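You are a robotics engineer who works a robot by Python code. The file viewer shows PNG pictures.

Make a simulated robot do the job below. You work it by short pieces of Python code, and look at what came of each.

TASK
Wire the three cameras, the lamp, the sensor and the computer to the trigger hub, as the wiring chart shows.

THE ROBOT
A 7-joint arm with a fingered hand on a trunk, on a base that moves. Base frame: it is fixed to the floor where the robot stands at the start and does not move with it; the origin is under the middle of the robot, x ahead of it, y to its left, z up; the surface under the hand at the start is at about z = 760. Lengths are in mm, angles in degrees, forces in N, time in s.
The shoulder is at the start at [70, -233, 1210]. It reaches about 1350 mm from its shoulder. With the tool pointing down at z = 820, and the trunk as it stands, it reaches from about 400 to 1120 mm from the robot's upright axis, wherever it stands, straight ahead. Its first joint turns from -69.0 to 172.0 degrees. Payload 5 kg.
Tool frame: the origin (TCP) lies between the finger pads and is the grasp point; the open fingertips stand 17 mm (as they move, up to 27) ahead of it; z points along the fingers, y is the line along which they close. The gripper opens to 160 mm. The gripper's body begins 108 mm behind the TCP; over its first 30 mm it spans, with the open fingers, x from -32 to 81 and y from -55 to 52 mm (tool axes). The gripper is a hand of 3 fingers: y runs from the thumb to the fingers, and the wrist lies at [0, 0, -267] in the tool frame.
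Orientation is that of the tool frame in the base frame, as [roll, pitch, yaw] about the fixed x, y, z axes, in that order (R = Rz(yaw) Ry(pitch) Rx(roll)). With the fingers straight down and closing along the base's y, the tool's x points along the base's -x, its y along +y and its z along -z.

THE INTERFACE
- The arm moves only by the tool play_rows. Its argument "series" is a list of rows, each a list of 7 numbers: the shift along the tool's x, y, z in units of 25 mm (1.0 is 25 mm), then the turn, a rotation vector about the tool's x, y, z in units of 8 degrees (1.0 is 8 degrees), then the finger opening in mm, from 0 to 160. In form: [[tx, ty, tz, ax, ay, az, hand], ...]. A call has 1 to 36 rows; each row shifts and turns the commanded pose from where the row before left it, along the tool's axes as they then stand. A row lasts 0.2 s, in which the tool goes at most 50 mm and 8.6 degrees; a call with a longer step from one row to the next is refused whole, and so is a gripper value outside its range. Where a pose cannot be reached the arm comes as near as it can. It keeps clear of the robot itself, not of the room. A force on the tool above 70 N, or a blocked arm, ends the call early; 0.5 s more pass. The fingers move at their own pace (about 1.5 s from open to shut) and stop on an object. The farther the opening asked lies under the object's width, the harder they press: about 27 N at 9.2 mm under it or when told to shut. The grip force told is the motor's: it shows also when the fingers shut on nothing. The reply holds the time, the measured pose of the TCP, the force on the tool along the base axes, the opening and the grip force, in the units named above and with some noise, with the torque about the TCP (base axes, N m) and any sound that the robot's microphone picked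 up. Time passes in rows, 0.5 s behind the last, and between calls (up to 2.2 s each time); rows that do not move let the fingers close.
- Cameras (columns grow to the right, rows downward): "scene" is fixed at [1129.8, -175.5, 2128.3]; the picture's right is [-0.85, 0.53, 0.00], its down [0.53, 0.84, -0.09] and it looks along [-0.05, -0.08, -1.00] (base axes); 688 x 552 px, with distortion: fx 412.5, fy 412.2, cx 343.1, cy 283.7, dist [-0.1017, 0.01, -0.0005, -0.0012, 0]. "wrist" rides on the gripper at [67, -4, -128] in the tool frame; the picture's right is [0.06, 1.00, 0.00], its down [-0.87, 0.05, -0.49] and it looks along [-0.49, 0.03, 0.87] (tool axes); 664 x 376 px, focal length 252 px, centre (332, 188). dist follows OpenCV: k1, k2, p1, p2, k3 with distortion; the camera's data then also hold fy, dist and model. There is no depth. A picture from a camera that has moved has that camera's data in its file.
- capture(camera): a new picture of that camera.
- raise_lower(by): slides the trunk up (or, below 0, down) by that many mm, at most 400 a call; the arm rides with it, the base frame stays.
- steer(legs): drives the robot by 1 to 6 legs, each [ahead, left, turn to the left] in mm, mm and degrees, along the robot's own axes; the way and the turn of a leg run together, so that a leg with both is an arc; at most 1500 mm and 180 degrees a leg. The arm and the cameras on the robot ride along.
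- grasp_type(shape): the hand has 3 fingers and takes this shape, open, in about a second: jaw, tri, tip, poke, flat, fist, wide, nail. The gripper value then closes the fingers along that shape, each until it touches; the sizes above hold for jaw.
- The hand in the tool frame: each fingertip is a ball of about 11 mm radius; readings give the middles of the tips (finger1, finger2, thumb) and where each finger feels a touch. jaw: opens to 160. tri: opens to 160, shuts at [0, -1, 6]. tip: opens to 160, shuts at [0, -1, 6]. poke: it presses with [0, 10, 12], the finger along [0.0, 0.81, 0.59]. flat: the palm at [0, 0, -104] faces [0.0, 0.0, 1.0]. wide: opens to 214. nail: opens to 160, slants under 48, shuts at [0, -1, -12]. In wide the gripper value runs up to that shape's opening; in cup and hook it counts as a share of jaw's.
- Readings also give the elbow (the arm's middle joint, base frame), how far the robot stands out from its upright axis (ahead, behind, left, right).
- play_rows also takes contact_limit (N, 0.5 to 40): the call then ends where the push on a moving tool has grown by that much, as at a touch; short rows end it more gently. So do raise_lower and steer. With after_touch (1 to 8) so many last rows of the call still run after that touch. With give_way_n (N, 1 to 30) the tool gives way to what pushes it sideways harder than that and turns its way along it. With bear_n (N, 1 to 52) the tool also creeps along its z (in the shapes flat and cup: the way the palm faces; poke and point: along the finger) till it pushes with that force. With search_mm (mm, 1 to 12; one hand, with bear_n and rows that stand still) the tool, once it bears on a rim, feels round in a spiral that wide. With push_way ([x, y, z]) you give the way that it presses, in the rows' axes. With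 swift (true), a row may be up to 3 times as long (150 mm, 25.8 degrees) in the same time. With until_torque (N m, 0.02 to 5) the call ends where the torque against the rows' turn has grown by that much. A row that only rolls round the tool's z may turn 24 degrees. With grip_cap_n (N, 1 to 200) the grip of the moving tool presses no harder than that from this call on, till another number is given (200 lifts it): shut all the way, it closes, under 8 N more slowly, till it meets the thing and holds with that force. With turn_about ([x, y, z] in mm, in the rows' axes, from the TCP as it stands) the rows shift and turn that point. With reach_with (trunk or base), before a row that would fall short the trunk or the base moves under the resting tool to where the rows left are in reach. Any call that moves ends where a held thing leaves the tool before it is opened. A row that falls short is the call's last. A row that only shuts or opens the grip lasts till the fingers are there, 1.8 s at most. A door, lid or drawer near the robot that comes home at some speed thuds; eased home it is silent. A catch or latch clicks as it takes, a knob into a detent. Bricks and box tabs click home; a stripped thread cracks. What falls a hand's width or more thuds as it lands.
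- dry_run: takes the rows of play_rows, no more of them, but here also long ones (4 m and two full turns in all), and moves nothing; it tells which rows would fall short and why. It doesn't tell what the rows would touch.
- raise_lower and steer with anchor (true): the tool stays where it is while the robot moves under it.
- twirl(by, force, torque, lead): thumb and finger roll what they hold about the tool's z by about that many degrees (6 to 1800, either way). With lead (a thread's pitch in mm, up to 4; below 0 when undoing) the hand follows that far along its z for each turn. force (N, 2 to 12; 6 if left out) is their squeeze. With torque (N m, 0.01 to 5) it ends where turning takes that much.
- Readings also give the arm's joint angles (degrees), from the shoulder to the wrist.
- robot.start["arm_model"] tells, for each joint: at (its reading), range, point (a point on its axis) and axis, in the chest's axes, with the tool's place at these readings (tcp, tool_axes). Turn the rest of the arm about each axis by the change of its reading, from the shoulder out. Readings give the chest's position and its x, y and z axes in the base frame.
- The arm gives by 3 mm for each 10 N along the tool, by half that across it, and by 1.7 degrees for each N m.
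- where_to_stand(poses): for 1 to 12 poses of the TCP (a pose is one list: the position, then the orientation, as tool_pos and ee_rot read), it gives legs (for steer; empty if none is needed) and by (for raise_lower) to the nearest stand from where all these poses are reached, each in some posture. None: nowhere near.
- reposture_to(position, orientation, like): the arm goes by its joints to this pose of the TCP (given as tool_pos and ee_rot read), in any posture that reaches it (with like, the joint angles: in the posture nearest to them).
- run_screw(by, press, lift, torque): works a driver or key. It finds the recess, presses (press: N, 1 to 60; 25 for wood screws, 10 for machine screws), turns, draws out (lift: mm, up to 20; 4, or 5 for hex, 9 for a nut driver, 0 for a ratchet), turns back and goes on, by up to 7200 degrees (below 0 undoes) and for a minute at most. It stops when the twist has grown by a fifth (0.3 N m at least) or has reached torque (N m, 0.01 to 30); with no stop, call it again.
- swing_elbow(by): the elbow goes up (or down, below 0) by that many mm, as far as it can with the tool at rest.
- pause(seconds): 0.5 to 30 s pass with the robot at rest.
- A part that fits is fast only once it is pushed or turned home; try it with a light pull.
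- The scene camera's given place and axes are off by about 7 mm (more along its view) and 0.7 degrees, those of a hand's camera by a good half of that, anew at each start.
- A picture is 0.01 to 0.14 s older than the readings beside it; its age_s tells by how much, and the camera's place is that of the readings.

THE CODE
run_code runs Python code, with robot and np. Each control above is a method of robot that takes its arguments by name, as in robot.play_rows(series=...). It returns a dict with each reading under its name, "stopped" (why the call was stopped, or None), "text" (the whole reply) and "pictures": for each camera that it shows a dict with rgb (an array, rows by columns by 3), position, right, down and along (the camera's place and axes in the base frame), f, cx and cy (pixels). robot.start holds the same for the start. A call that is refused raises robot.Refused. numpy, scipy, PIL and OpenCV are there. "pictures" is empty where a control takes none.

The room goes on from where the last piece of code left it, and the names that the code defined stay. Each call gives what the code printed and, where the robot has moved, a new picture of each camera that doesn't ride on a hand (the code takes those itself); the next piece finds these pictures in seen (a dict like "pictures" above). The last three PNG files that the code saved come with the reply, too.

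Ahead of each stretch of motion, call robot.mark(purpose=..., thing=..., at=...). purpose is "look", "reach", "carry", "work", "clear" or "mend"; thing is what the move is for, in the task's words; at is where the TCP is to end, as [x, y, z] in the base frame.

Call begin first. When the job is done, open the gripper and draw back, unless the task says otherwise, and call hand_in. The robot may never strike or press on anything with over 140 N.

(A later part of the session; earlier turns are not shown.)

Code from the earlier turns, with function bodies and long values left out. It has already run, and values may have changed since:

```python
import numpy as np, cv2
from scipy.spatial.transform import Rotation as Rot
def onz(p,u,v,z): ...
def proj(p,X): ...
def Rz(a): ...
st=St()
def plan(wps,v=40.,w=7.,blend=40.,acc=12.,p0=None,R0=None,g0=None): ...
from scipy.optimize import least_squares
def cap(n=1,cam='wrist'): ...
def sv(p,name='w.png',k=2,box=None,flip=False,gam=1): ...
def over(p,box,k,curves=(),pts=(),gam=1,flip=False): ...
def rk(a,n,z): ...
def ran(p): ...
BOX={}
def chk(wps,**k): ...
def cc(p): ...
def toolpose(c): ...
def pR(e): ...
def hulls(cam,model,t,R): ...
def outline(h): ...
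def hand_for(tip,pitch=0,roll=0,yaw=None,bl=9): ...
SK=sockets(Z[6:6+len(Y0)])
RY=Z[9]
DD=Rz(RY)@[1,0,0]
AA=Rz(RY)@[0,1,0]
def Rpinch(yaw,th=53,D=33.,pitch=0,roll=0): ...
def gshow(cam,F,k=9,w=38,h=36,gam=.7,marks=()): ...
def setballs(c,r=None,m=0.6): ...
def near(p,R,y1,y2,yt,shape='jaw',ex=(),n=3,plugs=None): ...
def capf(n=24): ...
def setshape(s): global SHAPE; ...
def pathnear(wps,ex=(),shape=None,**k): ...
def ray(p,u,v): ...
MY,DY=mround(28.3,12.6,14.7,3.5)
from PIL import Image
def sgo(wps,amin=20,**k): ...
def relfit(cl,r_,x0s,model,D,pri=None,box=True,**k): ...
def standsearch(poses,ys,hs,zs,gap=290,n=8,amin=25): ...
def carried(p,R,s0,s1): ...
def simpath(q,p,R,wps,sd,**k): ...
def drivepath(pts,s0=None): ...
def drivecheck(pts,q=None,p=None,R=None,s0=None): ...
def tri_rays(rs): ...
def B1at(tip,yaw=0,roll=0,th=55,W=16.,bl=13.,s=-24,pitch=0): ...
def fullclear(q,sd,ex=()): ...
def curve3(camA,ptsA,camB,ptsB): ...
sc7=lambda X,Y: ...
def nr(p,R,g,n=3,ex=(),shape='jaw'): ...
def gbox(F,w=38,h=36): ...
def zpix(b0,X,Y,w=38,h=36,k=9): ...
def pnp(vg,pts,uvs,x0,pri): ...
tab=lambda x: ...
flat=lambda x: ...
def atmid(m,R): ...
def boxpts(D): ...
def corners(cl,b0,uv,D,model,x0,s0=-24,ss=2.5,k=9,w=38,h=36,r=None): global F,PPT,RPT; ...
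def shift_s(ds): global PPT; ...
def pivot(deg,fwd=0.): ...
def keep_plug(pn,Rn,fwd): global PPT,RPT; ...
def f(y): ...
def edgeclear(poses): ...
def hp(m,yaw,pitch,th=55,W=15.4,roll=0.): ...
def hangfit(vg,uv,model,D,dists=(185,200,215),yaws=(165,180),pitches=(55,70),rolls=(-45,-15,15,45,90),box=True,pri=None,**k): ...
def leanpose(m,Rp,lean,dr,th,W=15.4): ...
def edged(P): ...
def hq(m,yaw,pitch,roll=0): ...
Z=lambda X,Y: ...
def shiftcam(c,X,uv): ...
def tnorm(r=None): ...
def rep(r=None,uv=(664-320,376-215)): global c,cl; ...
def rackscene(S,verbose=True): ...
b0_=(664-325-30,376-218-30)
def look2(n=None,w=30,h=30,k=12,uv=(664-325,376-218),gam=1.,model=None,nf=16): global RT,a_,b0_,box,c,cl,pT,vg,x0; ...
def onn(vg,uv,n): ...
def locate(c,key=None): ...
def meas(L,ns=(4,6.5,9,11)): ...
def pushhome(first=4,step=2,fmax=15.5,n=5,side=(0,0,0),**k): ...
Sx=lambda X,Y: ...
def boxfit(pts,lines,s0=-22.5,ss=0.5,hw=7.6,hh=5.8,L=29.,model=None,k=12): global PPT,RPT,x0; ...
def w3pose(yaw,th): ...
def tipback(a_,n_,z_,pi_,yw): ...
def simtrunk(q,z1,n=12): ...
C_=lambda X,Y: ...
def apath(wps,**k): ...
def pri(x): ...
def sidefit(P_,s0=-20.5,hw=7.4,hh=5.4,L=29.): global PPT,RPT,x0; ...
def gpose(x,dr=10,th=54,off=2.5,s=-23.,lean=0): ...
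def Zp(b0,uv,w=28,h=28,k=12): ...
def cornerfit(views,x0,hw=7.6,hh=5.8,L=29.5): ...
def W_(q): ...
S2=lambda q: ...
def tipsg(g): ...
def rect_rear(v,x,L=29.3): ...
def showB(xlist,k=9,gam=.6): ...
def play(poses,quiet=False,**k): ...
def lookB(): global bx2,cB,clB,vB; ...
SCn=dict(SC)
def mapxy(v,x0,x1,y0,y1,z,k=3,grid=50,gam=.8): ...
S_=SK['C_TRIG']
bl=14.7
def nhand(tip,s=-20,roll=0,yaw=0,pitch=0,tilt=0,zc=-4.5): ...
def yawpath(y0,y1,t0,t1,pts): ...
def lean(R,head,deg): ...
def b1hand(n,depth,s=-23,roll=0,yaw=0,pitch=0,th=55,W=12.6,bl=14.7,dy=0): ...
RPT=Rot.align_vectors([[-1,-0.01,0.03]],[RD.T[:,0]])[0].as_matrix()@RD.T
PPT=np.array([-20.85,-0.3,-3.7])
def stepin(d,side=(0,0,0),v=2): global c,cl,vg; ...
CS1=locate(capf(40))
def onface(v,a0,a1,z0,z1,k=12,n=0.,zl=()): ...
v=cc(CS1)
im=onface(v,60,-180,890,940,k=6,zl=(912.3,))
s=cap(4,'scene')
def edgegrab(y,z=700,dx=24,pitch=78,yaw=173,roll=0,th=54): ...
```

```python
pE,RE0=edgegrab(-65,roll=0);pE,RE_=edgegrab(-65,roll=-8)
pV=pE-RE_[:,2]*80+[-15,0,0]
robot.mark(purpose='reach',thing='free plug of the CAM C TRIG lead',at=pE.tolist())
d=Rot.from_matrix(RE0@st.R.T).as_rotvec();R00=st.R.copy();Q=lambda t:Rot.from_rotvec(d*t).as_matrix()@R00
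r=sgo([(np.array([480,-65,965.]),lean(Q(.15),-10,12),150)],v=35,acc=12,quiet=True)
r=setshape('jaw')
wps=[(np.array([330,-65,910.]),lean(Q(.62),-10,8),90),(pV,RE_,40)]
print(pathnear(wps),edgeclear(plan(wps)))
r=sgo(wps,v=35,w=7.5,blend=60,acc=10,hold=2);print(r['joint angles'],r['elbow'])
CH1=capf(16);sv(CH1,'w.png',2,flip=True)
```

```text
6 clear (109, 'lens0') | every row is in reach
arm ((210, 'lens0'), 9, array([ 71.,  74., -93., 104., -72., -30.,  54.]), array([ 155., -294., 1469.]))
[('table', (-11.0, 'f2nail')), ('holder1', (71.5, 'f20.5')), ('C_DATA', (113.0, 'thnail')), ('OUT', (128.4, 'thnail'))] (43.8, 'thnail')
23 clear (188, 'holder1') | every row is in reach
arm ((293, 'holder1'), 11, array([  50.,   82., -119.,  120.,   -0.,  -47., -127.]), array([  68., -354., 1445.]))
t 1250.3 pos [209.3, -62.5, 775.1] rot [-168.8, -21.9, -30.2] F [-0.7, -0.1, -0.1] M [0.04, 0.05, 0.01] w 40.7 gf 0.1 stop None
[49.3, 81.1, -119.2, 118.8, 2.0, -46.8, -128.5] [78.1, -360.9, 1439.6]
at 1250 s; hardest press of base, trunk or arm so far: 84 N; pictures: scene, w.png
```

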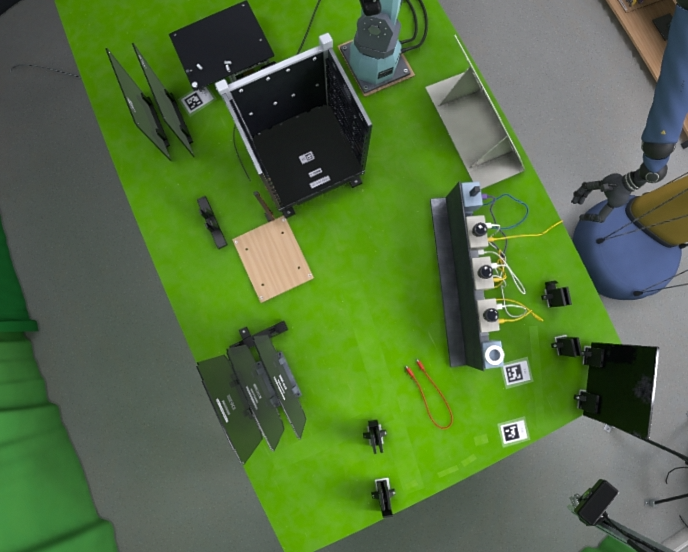

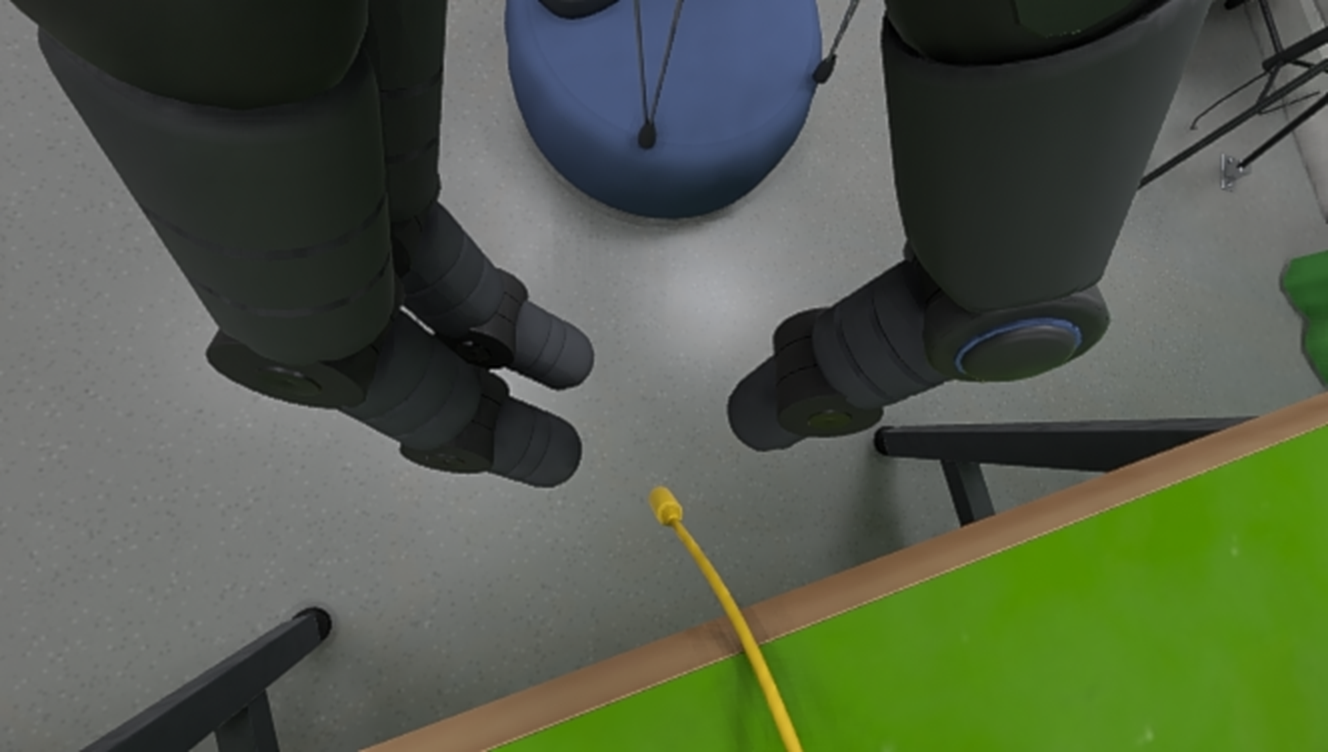

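```python
v1=cc(CH1);setballs(CH1,st.last)
F=hangfit(v1,(664-665/2,376-503/2),MY,DY,dists=(215,235,255),yaws=(175,190),pitches=(62,75),rolls=(0,),box=False,pri=lambda x:[x[5]/.01])
xh=F['x'].copy();print(xh[:3]+pR(xh[3:])@[-24,0,0]);Image.fromarray(gshow(v1,F,k=14,w=22,h=22)).save('f.png')
```

```text
sc 38 [259.5 -60.1 643.7 164.   81.3  -0. ] sd [0.41 0.3  2.67 3.46 1.07 0.01] dist 265.5
[262.98 -61.14 667.46]
at 1250 s; hardest press of base, trunk or arm so far: 84 N; pictures: f.png
```

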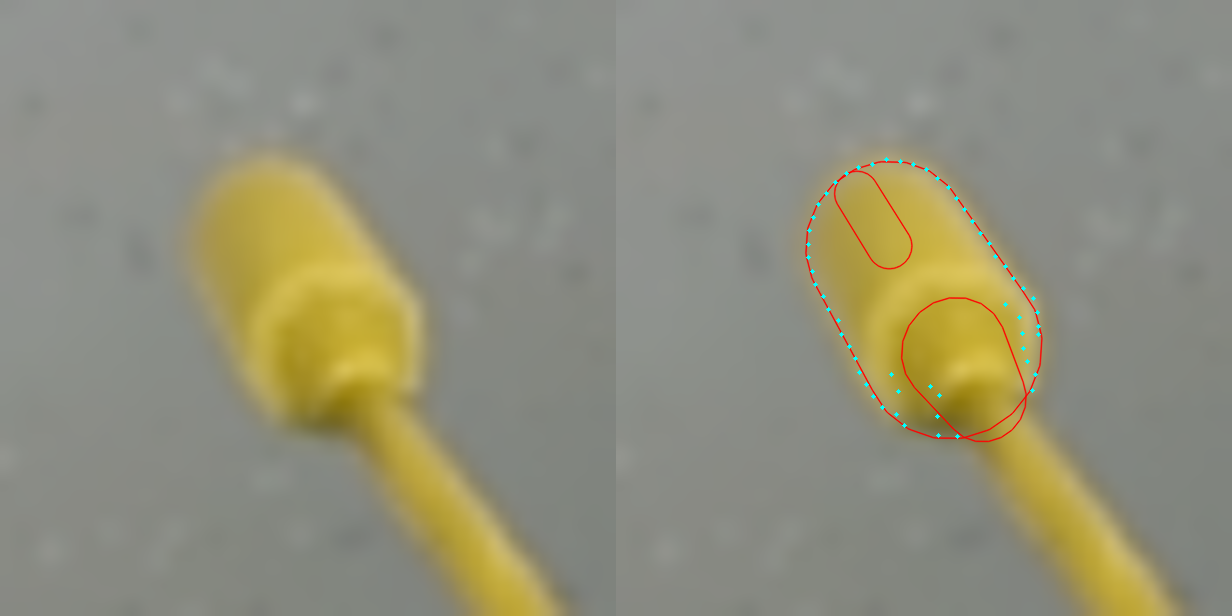

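```python
def gposeY(x,s=-24.,th=54,roll_to=None,W=12.6):
    ax=pR(x[3:])[:,0];yv=np.array([-.114,-.993,0]) if roll_to is None else roll_to;yv=Rz(6)@yv
    yv=yv-ax*(yv@ax);yv/=np.linalg.norm(yv);Rp=np.c_[ax,yv,np.cross(ax,yv)]
    R=Rp@Rpinch(0,th,W+19.5);m=x[:3]+ax*s;return m-R@np.array([7.5,0,5.6]),R,Rp
pg,Rg,Rp=gposeY(xh);print(np.degrees(Rot.from_matrix(Rg@st.R.T).as_rotvec()),edgeclear([(pg,Rg,24)]))
wps=[(pg-Rg[:,2]*34+[-8,0,0],Rg,28)];print(edgeclear(plan(wps)))
r=sgo(wps,v=25,w=6,acc=8,hold=2)
CH2=capf(24);v2=cc(CH2)
F=relfit(CH2,r,[xh+[0,0,dz,0,0,0] for dz in (-8,-4,0,4,8)],MY,DY,pri=lambda x:[x[5]/.01],box=False);x2=F['x'].copy();print(x2.round(1),x2[:3]+pR(x2[3:])@[-24,0,0])
Image.fromarray(gshow(v2,F,k=12,w=26,h=26)).save('f.png')
rear=lambda v,x:proj(v,x[:3]+pR(x[3:])@[-28.3,0,0])[0]
print(tri_rays([ray(v1,*rear(v1,xh)),ray(v2,*rear(v2,x2))]),x2[:3]+pR(x2[3:])@[-28.3,0,0])
```

```text
[ 0.6  -3.47 -1.75] (23.7, 'th1.5')
(39.9, 'th0.5')
6 clear (227, 'chart') | every row is in reach
arm ((226, 'table'), 25, array([  45.,   73., -121.,  109.,   11.,  -46., -127.]), array([ 105., -313., 1384.]))
t 1252.2 pos [230.5, -58.0, 699.3] rot [-166.7, -24.3, -32.6] F [0.5, -1.0, 0.4] M [-0.03, 0.03, 0.0] w 27.3 gf 0.0 stop None
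sc 58 [-181.96  374.12  643.59] [190.31  80.77   0.  ] [0.19 0.15 1.29 2.14 0.55 0.01] balls [[-48.6, 32.9, 23.9], [-31.5, 26.4, 48.4], [-52.6, -17.8, 30.1]]
[260.1 -59.4 643.6 163.8  80.8   0. ] [263.84 -60.45 667.28]
(array([257.31, -64.52, 701.45]), [0.1, 0.1]) [264.5  -60.64 671.53]
at 1252 s; hardest press of base, trunk or arm so far: 84 N; pictures: scene, f.png
```

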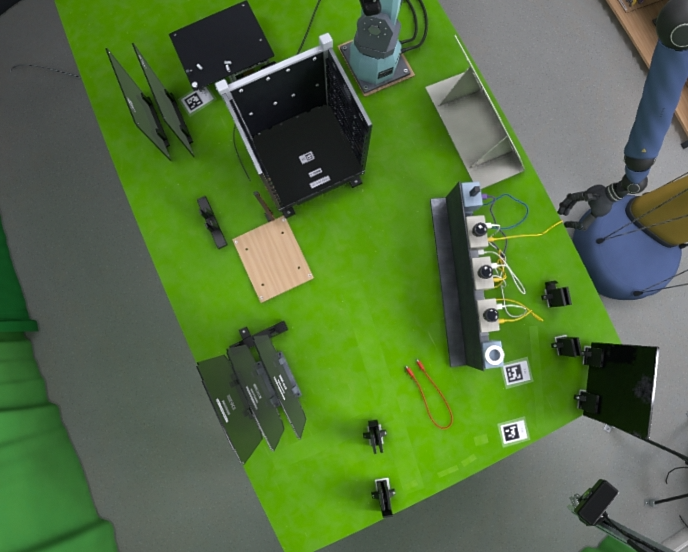

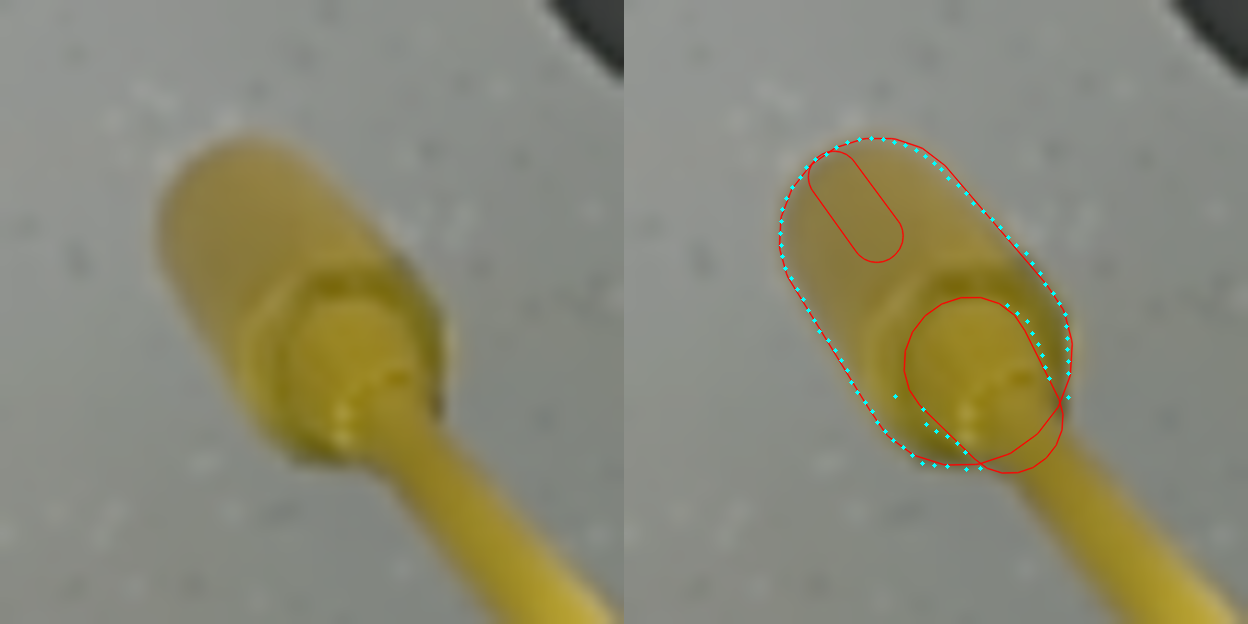

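```python
keepoff=toolpose(CH2)[0]-st.p;print(keepoff)
pg,Rg,Rp=gposeY(x2,s=-23)
wps=[(pg-keepoff-Rg[:,2]*12,Rg,24),(pg-keepoff,Rg,23)]
r=sgo(wps,v=12,w=5,blend=8,acc=5,hold=2);print(r.get('touch'))
CH3=capf(24);v3=cc(CH3)
F=relfit(CH3,r,[x2+[0,0,dz,0,0,0] for dz in (-5,-2,0,2,5)],MY,DY,pri=lambda x:[x[5]/.01],box=False);x3=F['x'].copy();print(x3.round(1))
Image.fromarray(gshow(v3,F,k=11,w=30,h=30)).save('f.png')
print(tri_rays([ray(v2,*rear(v2,x2)),ray(v3,*rear(v3,x3))]),x3[:3]+pR(x3[3:])@[-28.3,0,0])
pT,RT=toolpose(CH3);print([(Rp.T@(pT+RT@np.array(t)-x3[:3])).round(1).tolist() for t in r['fingertips']])
```

```text
[ 0.76 -1.7   0.02]
5 clear (212, 'chart') | every row is in reach
arm ((186, 'table'), 24, array([  47.,   70., -122.,  104.,    8.,  -43., -123.]), array([ 123., -295., 1365.]))
t 1253.7 pos [254.3, -57.3, 667.8] rot [-166.8, -23.8, -32.5] F [-0.1, -1.0, 0.3] M [-0.02, -0.02, 0.01] w 22.1 gf 0.0 stop None
None
sc 64 [-183.53  375.86  647.2 ] [190.11  81.47  -0.  ] [0.06 0.1  0.71 1.62 0.26 0.01] balls [[-16.6, 22.0, -5.7], [-0.9, 14.8, 19.0], [-21.2, -25.3, 1.0]]
[257.9 -60.  647.2 163.6  81.5  -0. ]
(array([260.68, -62.95, 687.47]), [0.2, 0.2]) [261.91 -61.19 675.19]
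[[-16.6, 22.6, 0.7], [-0.7, 9.1, 22.3], [-21.2, -24.7, -5.6]]
at 1254 s; hardest press of base, trunk or arm so far: 84 N; pictures: scene, f.png
```

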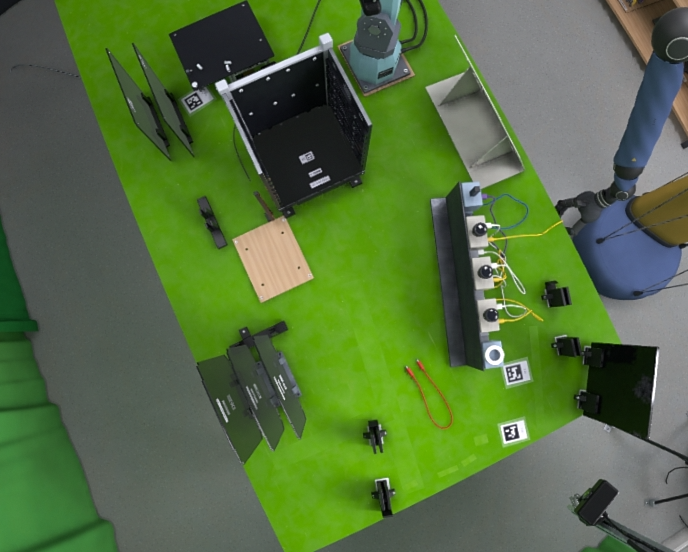

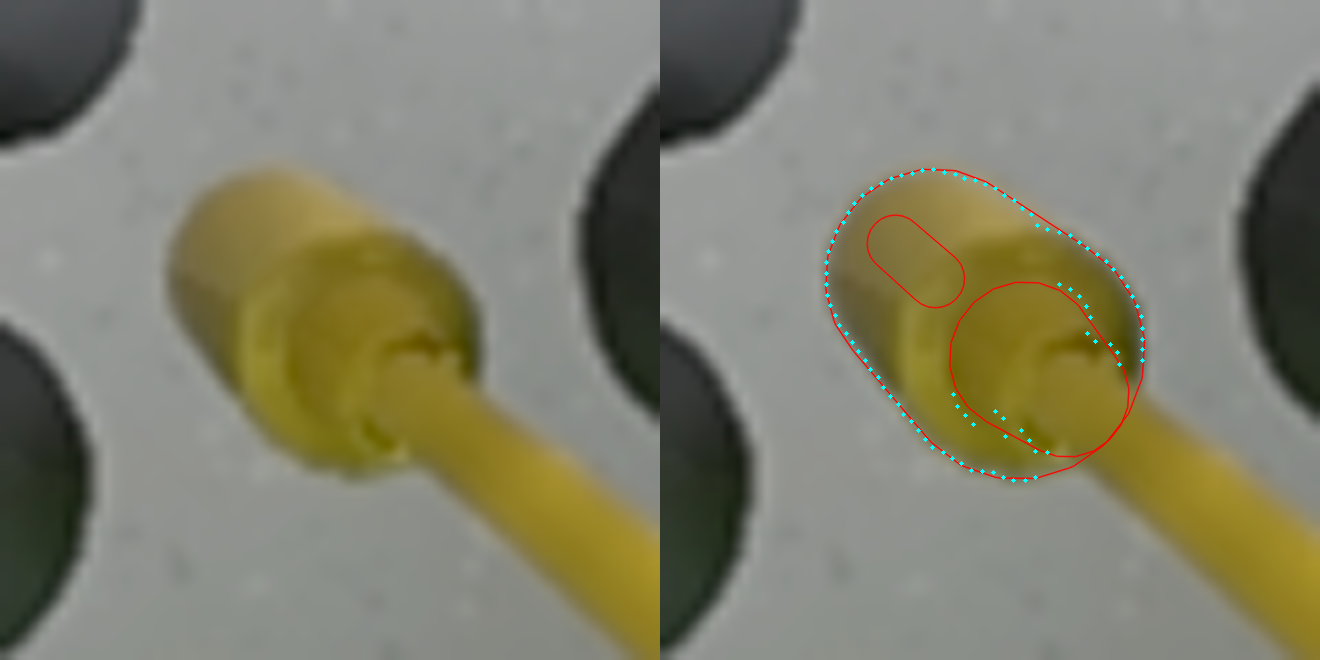

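```python
ctr=lambda v,x:proj(v,x[:3]+pR(x[3:])@[-15,0,0])[0]
rs=[ray(v1,*ctr(v1,xh)),ray(v2,*ctr(v2,x2)),ray(v3,*ctr(v3,x3))]
print(tri_rays([rs[0],rs[2]]),tri_rays(rs),x3[:3]+pR(x3[3:])@[-15,0,0]);print([np.degrees(np.arccos(rs[2][1]@q[1])) for q in rs[:2]])
print(Rp.T@rs[2][1])
```

```text
(array([259.31, -61.95, 670.63]), [0.0, 0.0]) (array([259.1 , -62.14, 673.09]), [0.3, 0.4, 0.1]) [260.02 -60.64 662.04]
[np.float64(7.0189783899088765), np.float64(7.181185904524672)]
[ 0.97 -0.11 -0.23]
at 1254 s; hardest press of base, trunk or arm so far: 84 N; pictures: none, as the robot has not moved
```

```python
p1=st.p+Rp@[-5.6,0.3,2.1]
r=play([(st.p+Rp@[-3,0.2,1.2],st.R,20),(p1,st.R,16),(p1,st.R,12),(p1,st.R,0),(p1,st.R,0)],grip_cap_n=14);print(r['fingertips'],r.get('touch'))
c=capf(24);v3=cc(c);pT,RT=toolpose(c)
F=relfit(c,r,[x3+[0,0,dz,0,0,0] for dz in (-3,0,2,4)]+[x3+[0,-2,1,0,0,0]],MY,DY,pri=lambda x:[x[5]/.01],box=False);x4=F['x'].copy();print(x4.round(1))
Image.fromarray(gshow(v3,F,k=11,w=30,h=30)).save('f.png')
```

```text
t 1255.9 pos [251.9, -57.5, 674.0] rot [-166.8, -23.8, -32.5] F [-0.3, -0.4, 0.0] M [0.0, 0.0, 0.0] w 2.9 gf 14.5 stop None
[[15.2, 14.4, 7.6], [-14.7, 6.1, 3.1], [0.0, -11.0, 4.5]] [[10.8, 8.5, 5.7], None, [4.7, -3.1, 4.6]]
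sc 28 [-187.13  377.34  670.86] [165.65  80.31   0.  ] [0.09 0.18 1.48 2.77 0.4  0.01] balls [[-2.3, 7.3, -14.5], [9.0, 4.6, 14.6], [-0.8, -14.0, 6.2]]
[255.  -62.6 670.9 139.2  80.3   0. ]
at 1256 s; hardest press of base, trunk or arm so far: 84 N; pictures: scene, f.png
```

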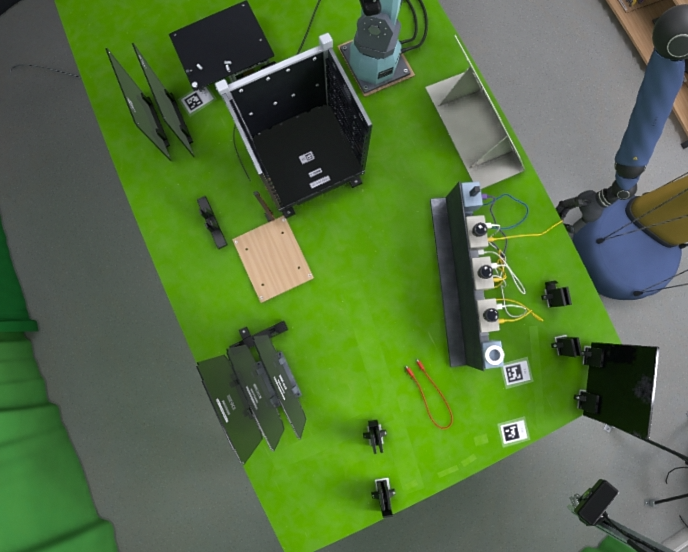

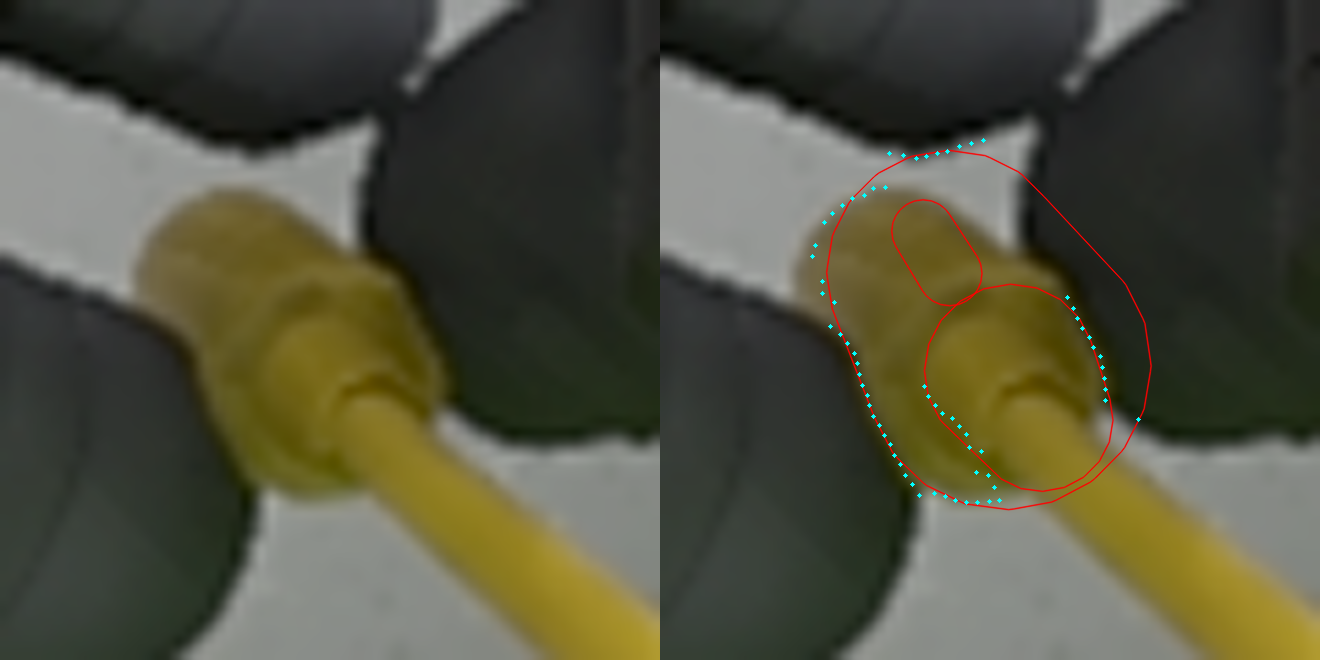

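```python
def roundfit(c_,pts,b0,s0=-24.,ss=.7,w=30,h=30,k=12,L=28.3,model=None,x0=None,rl=10.):
    global RPT,PPT,xR
    v=cc(c_);pT,RT=toolpose(c_);t=np.array(st.last['fingertips']);m_=pT+RT@(t[0]+t[2])/2;model=MY if model is None else model
    Pn={'F':0,'R':-L,'RE':-L-rl,'T':bl}
    def f(x):
        R=pR([x[3],x[4],0]);return np.concatenate([(proj(v,x[:3]+R[:,0]*Pn[n])[0]-np.array(zpix(b0,*u,w=w,h=h,k=k)))/.4 for n,u in pts.items()]+[[((R.T@(m_-x[:3]))[0]-s0)/ss]])
    if x0 is None: x0=np.r_[pT+RT@PPT,Rot.from_matrix(RT@RPT).as_euler('ZYX',degrees=True)[:2]]
    so=least_squares(f,x0[:5]);x=so.x;ax=pR([x[3],x[4],0])[:,0];u=RT@(t[0]-t[2]);u-=ax*(u@ax);u/=np.linalg.norm(u);Rp=np.c_[ax,u,np.cross(ax,u)]
    RPT,PPT=RT.T@Rp,RT.T@(x[:3]-pT);xR=np.r_[x[:3],Rot.from_matrix(Rp).as_euler('ZYX',degrees=True)]
    print('res',so.fun.round(1),'ypr',(xR[3:]-[RY,0,0]).round(1),'tip',(ran(x[:3]+ax*bl)-ran(S_)).round(1),'balls',[(Rp.T@(pT+RT@q-x[:3])).round(1).tolist() for q in t])
    bx=(b0[0],b0[1],b0[0]+2*w,b0[1]+2*h)
    Image.fromarray(np.hstack([over(v,bx,k,gam=.7)[::-1,::-1],over(v,bx,k,[outline(q) for q in hulls(v,model,x[:3],Rp)],gam=.7)[::-1,::-1]])).save('f.png');return xR
A_=np.vstack([outline(q) for q in F['hs']]);c0=((A_.min(0)+A_.max(0))/2).round().astype(int);b0=(c0[0]-30,c0[1]-30)
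S_=SK['H_T1']
x=roundfit(c,dict(F=(235,285),R=(325,377),RE=(376,420)),b0,k=11,x0=x3)
```

```text
res [ 0.3  0.  -1.  -0.1  0.7  0.1  0. ] ypr [197.5  80.2 -12.8] tip [-307.8  378.8 -177.7] balls [[-23.6, 14.4, -0.5], [-13.2, -8.7, 18.0], [-24.4, -15.4, -0.5]]
at 1256 s; hardest press of base, trunk or arm so far: 84 N; pictures: f.png
```

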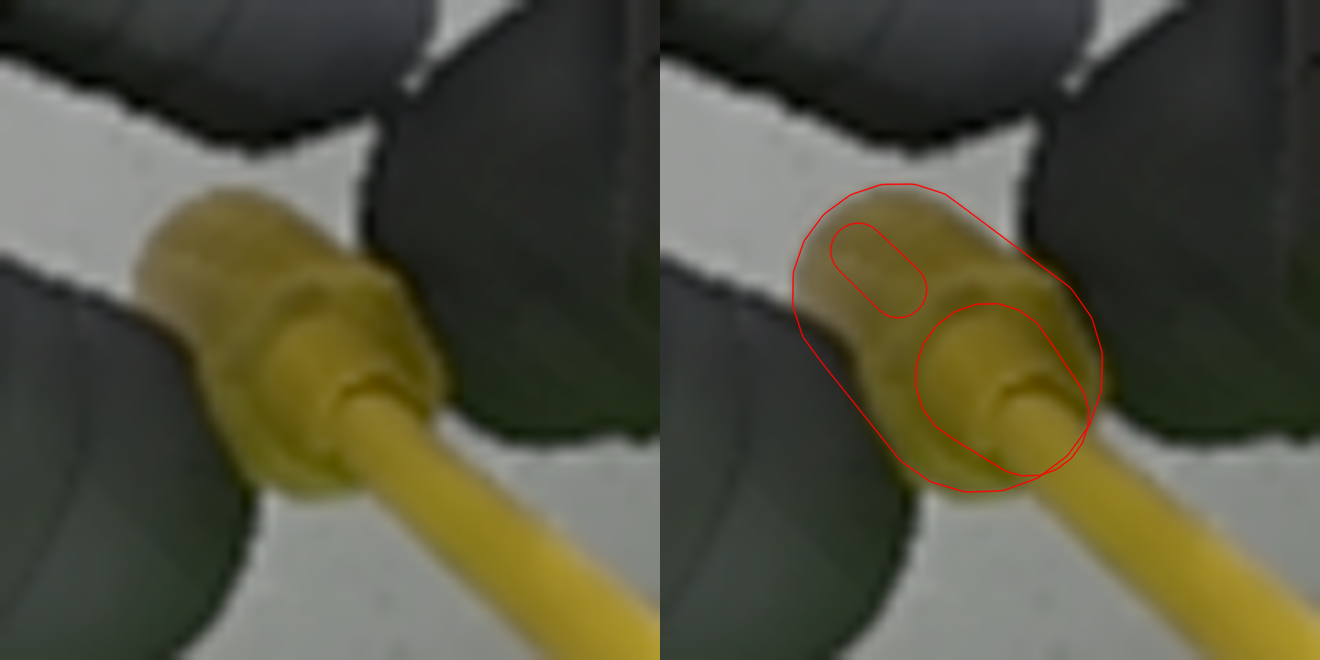

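```python
pv,Rv=hand_for(rk(112,125,935),pitch=8,roll=-25,bl=bl)
pm,Rm=hand_for(rk(-20,150,975),pitch=18,roll=-15,yaw=RY+35,bl=bl)
d=Rot.from_matrix(Rm@st.R.T).as_rotvec();print(np.degrees(np.linalg.norm(d)),d/np.linalg.norm(d))
R00=st.R.copy();Q=lambda t:Rot.from_rotvec(d*t).as_matrix()@R00
wps=[(st.p+[-12,0,30],Q(.0),0),(st.p+[-12,0,150],Q(.12),0),(np.array([345,-50,935.]),Q(.55),0),(pm,Rm,0),(pv,Rv,0)]
print(edgeclear([(p,R,12) for p,R,g in plan(wps,v=25,w=7)][:14]),pathnear(wps),apath(wps));chk(wps)
p,R=hand_for(S_+DD*14.7,roll=-28,bl=bl);t=np.array(st.last['fingertips']);print(near(p,R,*t[:,1],shape='jaw',n=5),apath(wps+[(p,R,0)]));chk(wps+[(p,R,0)])
```

```text
163.12629018533985 [ 0.52 -0.01 -0.85]
(27.2, 'th0.0') [('table', (-96.8, 'f2nail')), ('panel', (68.0, 'wrist')), ('holder1', (76.2, 'f10.0')), ('holder2', (98.6, 'f11.5'))] ((66, 'panel'), -6, array([ 69.,  48., -96.,  91., -90., -59., 120.]), array([ 285.,  -90., 1382.]))
32 clear (68, 'panel') | every row is in reach
[(1.0, 'hub', 'f20.0'), (7.8, 'H_T2', 'th0.5'), (22.4, 'plate', 'f1nail'), (26.8, 'tops', 'f21.25'), (33.2, 'A_TRIG', 'f22.25')] ((52, 'holder2'), -1, array([  65.,   41., -107.,   64.,  -51.,  -59.,   89.]), array([ 290.,  -30., 1332.]))
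37 clear (14, 'holder1') | every row is in reach
at 1256 s; hardest press of base, trunk or arm so far: 84 N; pictures: scene
```

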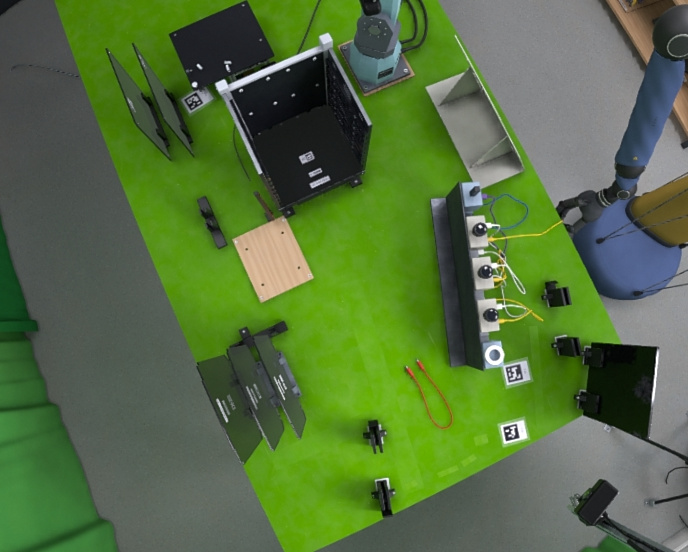

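```python
robot.mark(purpose='carry',thing='yellow plug for HUB TRIG 1',at=p.tolist())
pv,Rv=hand_for(rk(112,115,930),pitch=10,roll=-22,bl=bl);wps[-1]=(pv,Rv,0)
r=sgo(wps,amin=45,v=26,w=6,blend=50,acc=6,hold=1);print(r['fingertips'],r.get('touch'),r['joint angles'],r['elbow'])
CV1=locate(capf(12));sv(CV1,'w.png',2,flip=True)
s=cap(4,'scene');SCn['rgb']=s['rgb'];sv(s,'s.png',6,box=(460,220,620,380))
```

```text
40 clear (82, 'panel') | every row is in reach
arm ((79, 'panel'), 1, array([ 69.,  50., -95.,  92., -83., -57., 115.]), array([ 278., -110., 1389.]))
t 1265.2 pos [587.3, 103.2, 946.9] rot [174.8, 44.9, 134.3] F [0.6, -0.4, -0.6] M [0.01, -0.06, 0.0] w 1.1 gf 14.3 stop None
[[15.2, 13.3, 5.9], [-14.9, 1.7, 3.0], [0.0, -11.0, 4.5]] [[11.0, 7.4, 6.3], None, [4.0, -2.0, 5.1]] [71.8, 49.3, -99.7, 92.6, -82.8, -56.5, 117.5] [291.2, -111.6, 1400.3]
sockets ['H_LAMP', 'H_T1'] shift [ 1.31  0.35 -0.2  -0.01  0.05  0.01] res 0.027
at 1265 s; hardest press of base, trunk or arm so far: 84 N; pictures: scene, w.png, s.png
```

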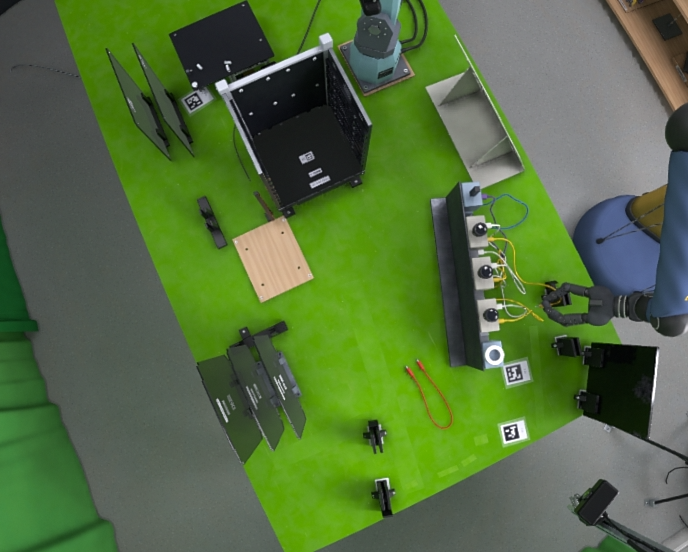

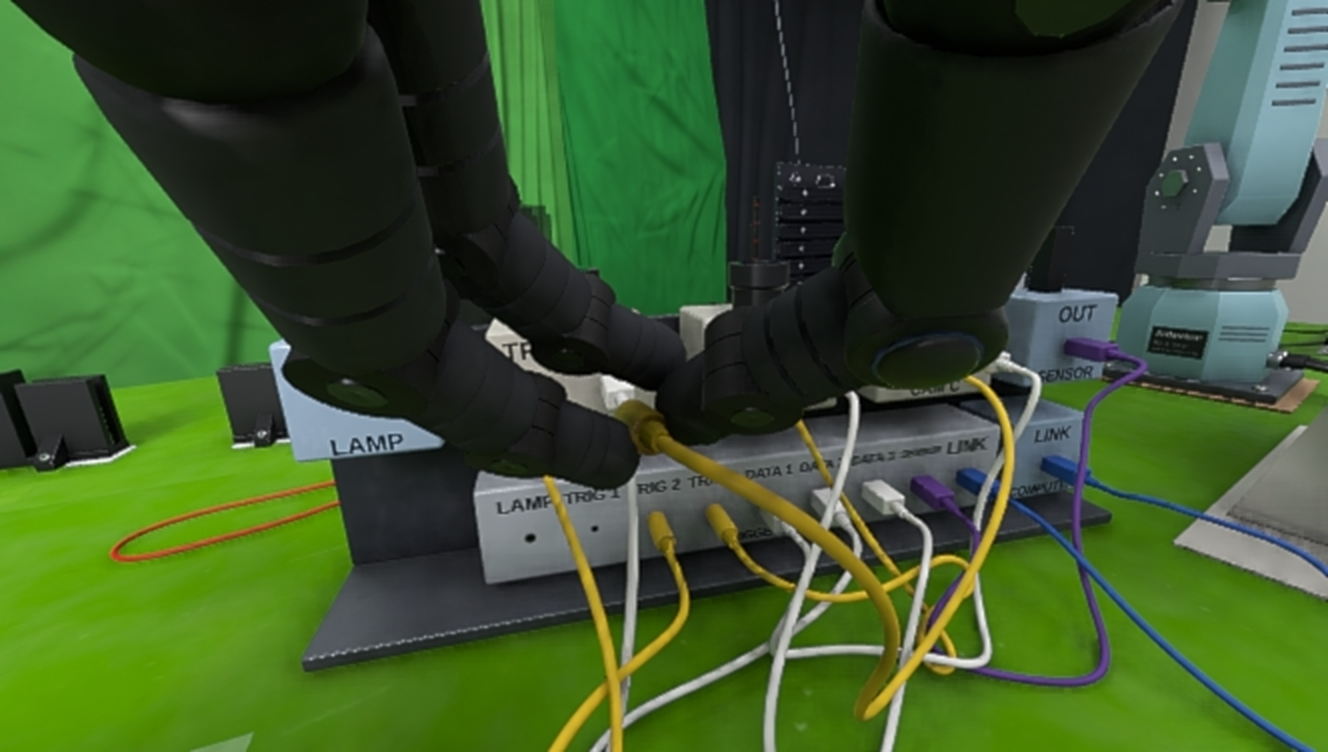

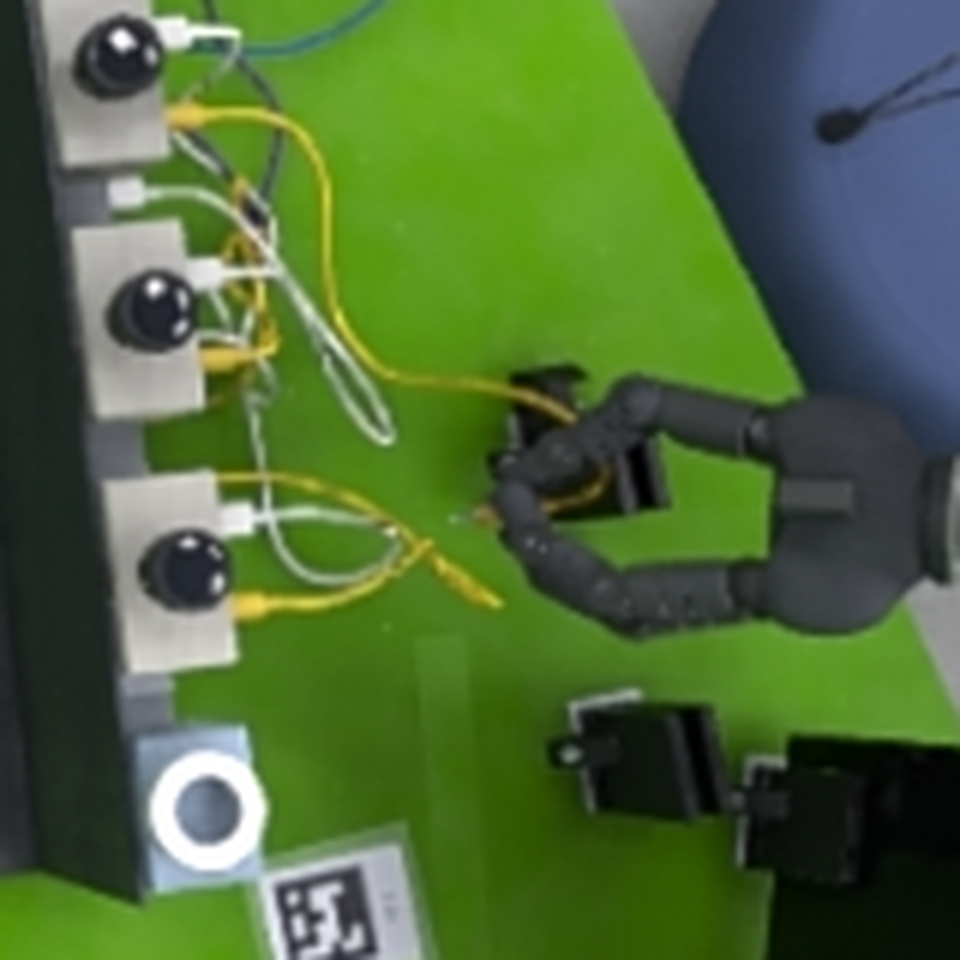

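```python
look2('H_T1',gam=.6,model=MY)
vv=cc(CV1);Wp=lambda q:(664-q[0]/2-.5,376-q[1]/2-.5);S2=lambda q:(460+q[0]/6-.5,220+q[1]/6-.5)
ya=curve3(vv,[Wp(q) for q in [(548,480),(572,535),(592,590),(607,650),(616,720)]],SCn,[S2(q) for q in [(265,605),(310,605),(355,592),(395,570),(425,545)]])
print(np.array([ran(p) for p in ya]).round())
wa=curve3(vv,[Wp(q) for q in [(632,490),(632,560),(629,630),(625,700)]],SCn,[S2(q) for q in [(255,516),(300,511),(345,517),(385,526),(400,540)]])
print(np.array([ran(p) for p in wa]).round())
t2=curve3(vv,[Wp(q) for q in [(672,555),(685,595),(672,632),(625,670),(575,715)]],SCn,[S2(q) for q in [(220,478),(290,480),(350,497),(410,535),(450,578),(490,602)]])
print(np.array([ran(p) for p in t2]).round())
```

```text
sockets ['H_LAMP', 'H_T1'] shift [ 1.31  0.35 -0.19 -0.01  0.05  0.01] res 0.024
F [-0.1 -0.7 -0.6] gf 14.3 ypr [  0.2   9.8 -22.3] tip [ -6.4 115.2 119.6] [[-6.7, -1.5, 2.3], None, [9.5, -0.2, -2.6]]
[[145.  81. 890.]
 [137. 107. 878.]
 [131. 123. 863.]
 [128. 136. 847.]
 [127. 148. 827.]]
[[109.  86. 882.]
 [113. 109. 863.]
 [118. 124. 842.]
 [122. 136. 822.]]
[[ 91.  86. 845.]
 [ 84.  80. 817.]
 [ 97. 111. 825.]
 [122. 137. 837.]
 [141. 151. 838.]]
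at 1265 s; hardest press of base, trunk or arm so far: 84 N; pictures: f.png, w.png
```

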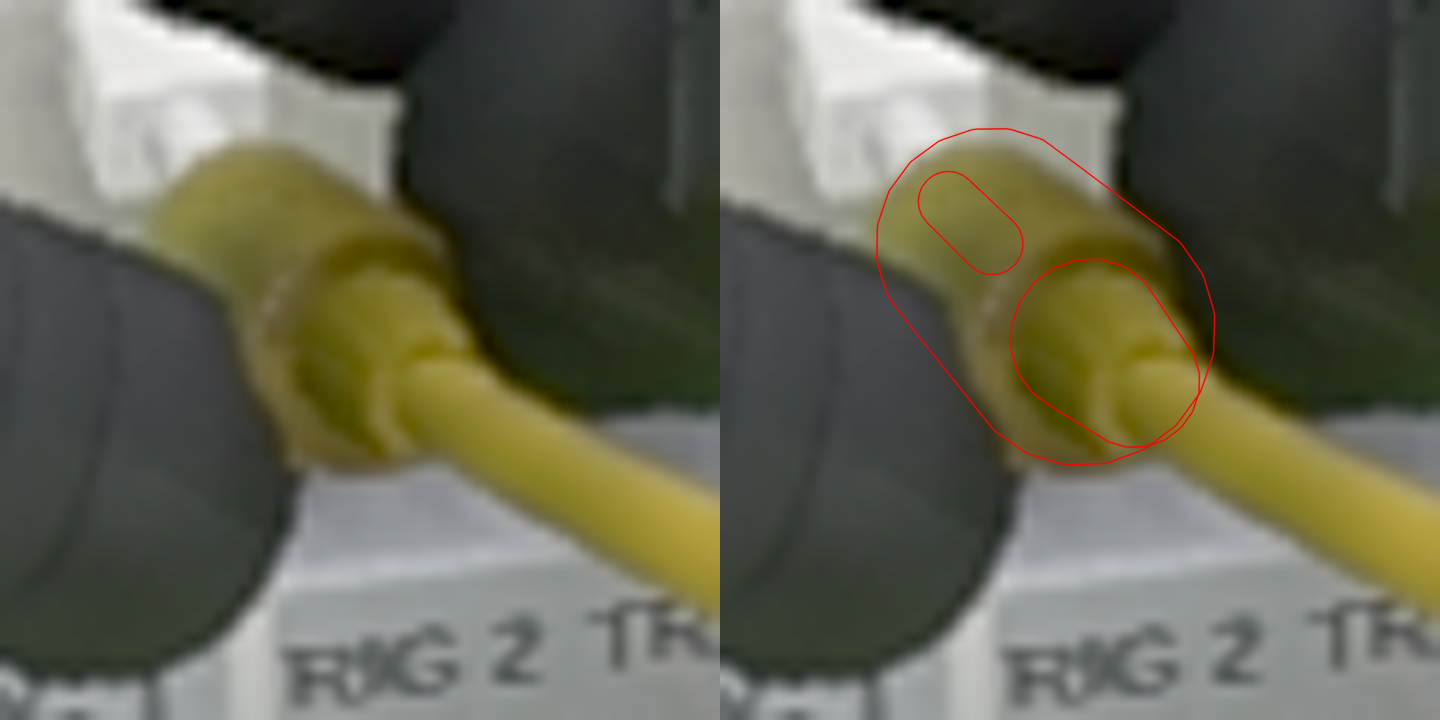

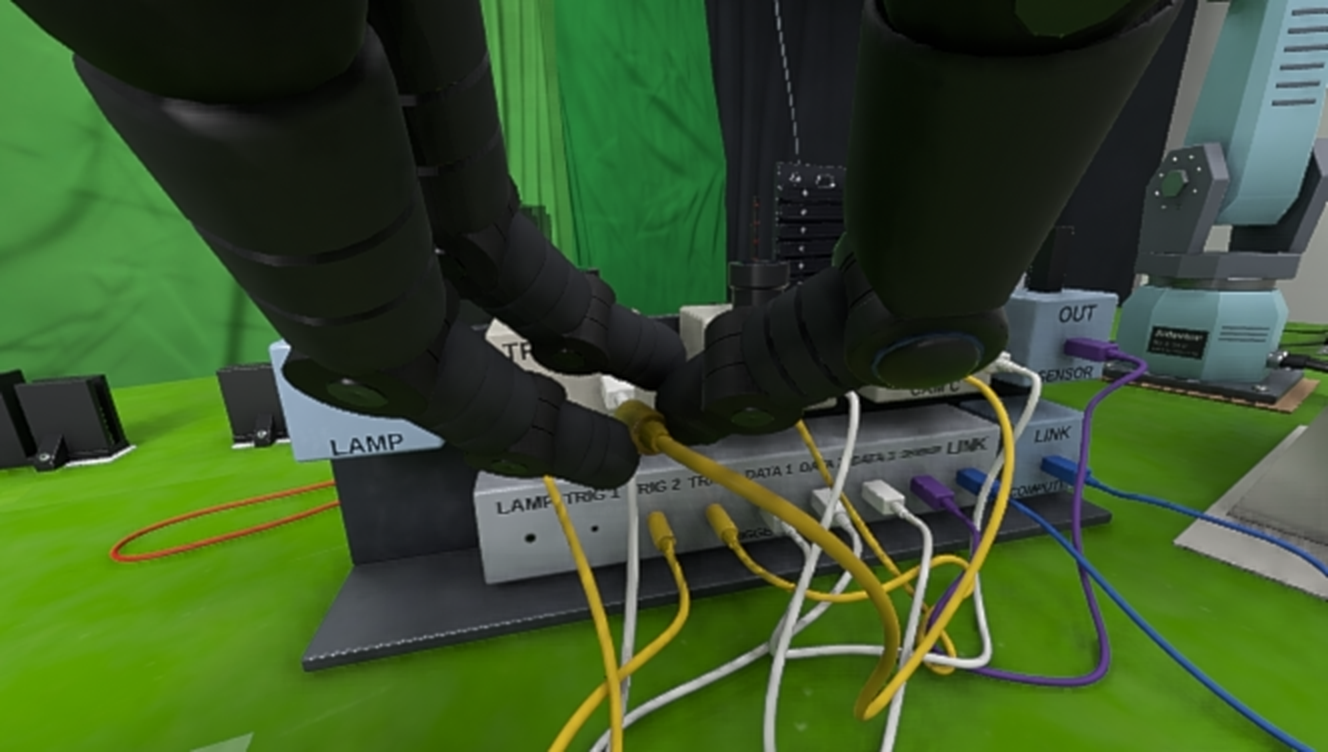

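```python
x=roundfit(c,dict(F=(258,250),R=(366,352),RE=(432,402)),b0_,s0=-25.5)
t=np.array(st.last['fingertips'])
def H(a,n,z,pitch=0,roll=-26,yaw=0): return hand_for(rk(a,n,z),pitch=pitch,roll=roll,yaw=RY+yaw,bl=bl)
for pi in (0,4):
  wps=[(*H(185,90,925,10,-22),0),(*H(188,45,845,6+pi,-22),0),(*H(150,28,820,2+pi,-25),0),(*H(120,18,812,pi,-26),0)]
  o=[]
  for p,R,g in plan(wps,v=20): o+=near(p,R,*t[:,1],shape='jaw',n=3)
  b={}
  for d,k_,l in sorted(o): b.setdefault(k_,(d,l))
  print(list(b.items())[:6],apath(wps));chk(wps)
print(BOX['holder1'],BOX['holder2'],ran(BOX['holder1'][0]),ran(BOX['holder2'][0]))
```

```text
res [ 0.5  0.1 -1.6 -0.4  1.1  0.2  0. ] ypr [  1.7   9.5 -21.1] tip [ -6.9 114.9 118.5] balls [[-25.6, 13.1, 0.5], [-15.0, -12.7, 17.0], [-25.4, -15.5, 0.5]]
[('holder2', (11.8, 'cam')), ('holder1', (15.6, 'cam')), ('H_T2', (19.1, 'th0.0')), ('hub', (35.6, 'f20.0')), ('panel', (39.5, 'wrist')), ('A_TRIG', (45.5, 'f20.0'))] ((27, 'panel'), 1, array([  66.,   40., -108.,   68.,  -59.,  -60.,  100.]), array([ 294.,  -22., 1339.]))
9 clear (12, 'holder2') | every row is in reach
[('holder2', (17.8, 'cam')), ('holder1', (18.0, 'cam')), ('H_T2', (19.5, 'th0.0')), ('hub', (34.2, 'f20.0')), ('panel', (43.6, 'wrist')), ('A_TRIG', (43.8, 'f20.0'))] ((34, 'panel'), 1, array([  67.,   41., -106.,   68.,  -60.,  -56.,   97.]), array([ 294.,  -31., 1346.]))
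9 clear (21, 'holder2') | every row is in reach
(array([492., 122., 818.]), array([22., 42., 58.]), array([[ 0.91,  0.41,  0.  ],
       [-0.41,  0.91, -0.  ],
       [-0.  ,  0.  ,  1.  ]])) (array([548., 272., 818.]), array([25., 42., 58.]), array([[ 0.87,  0.5 ,  0.  ],
       [-0.5 ,  0.87, -0.  ],
       [-0.  ,  0.  ,  1.  ]])) [ 83.76 247.43 818.  ] [243.   264.17 818.  ]
at 1265 s; hardest press of base, trunk or arm so far: 84 N; pictures: scene, f.png
```

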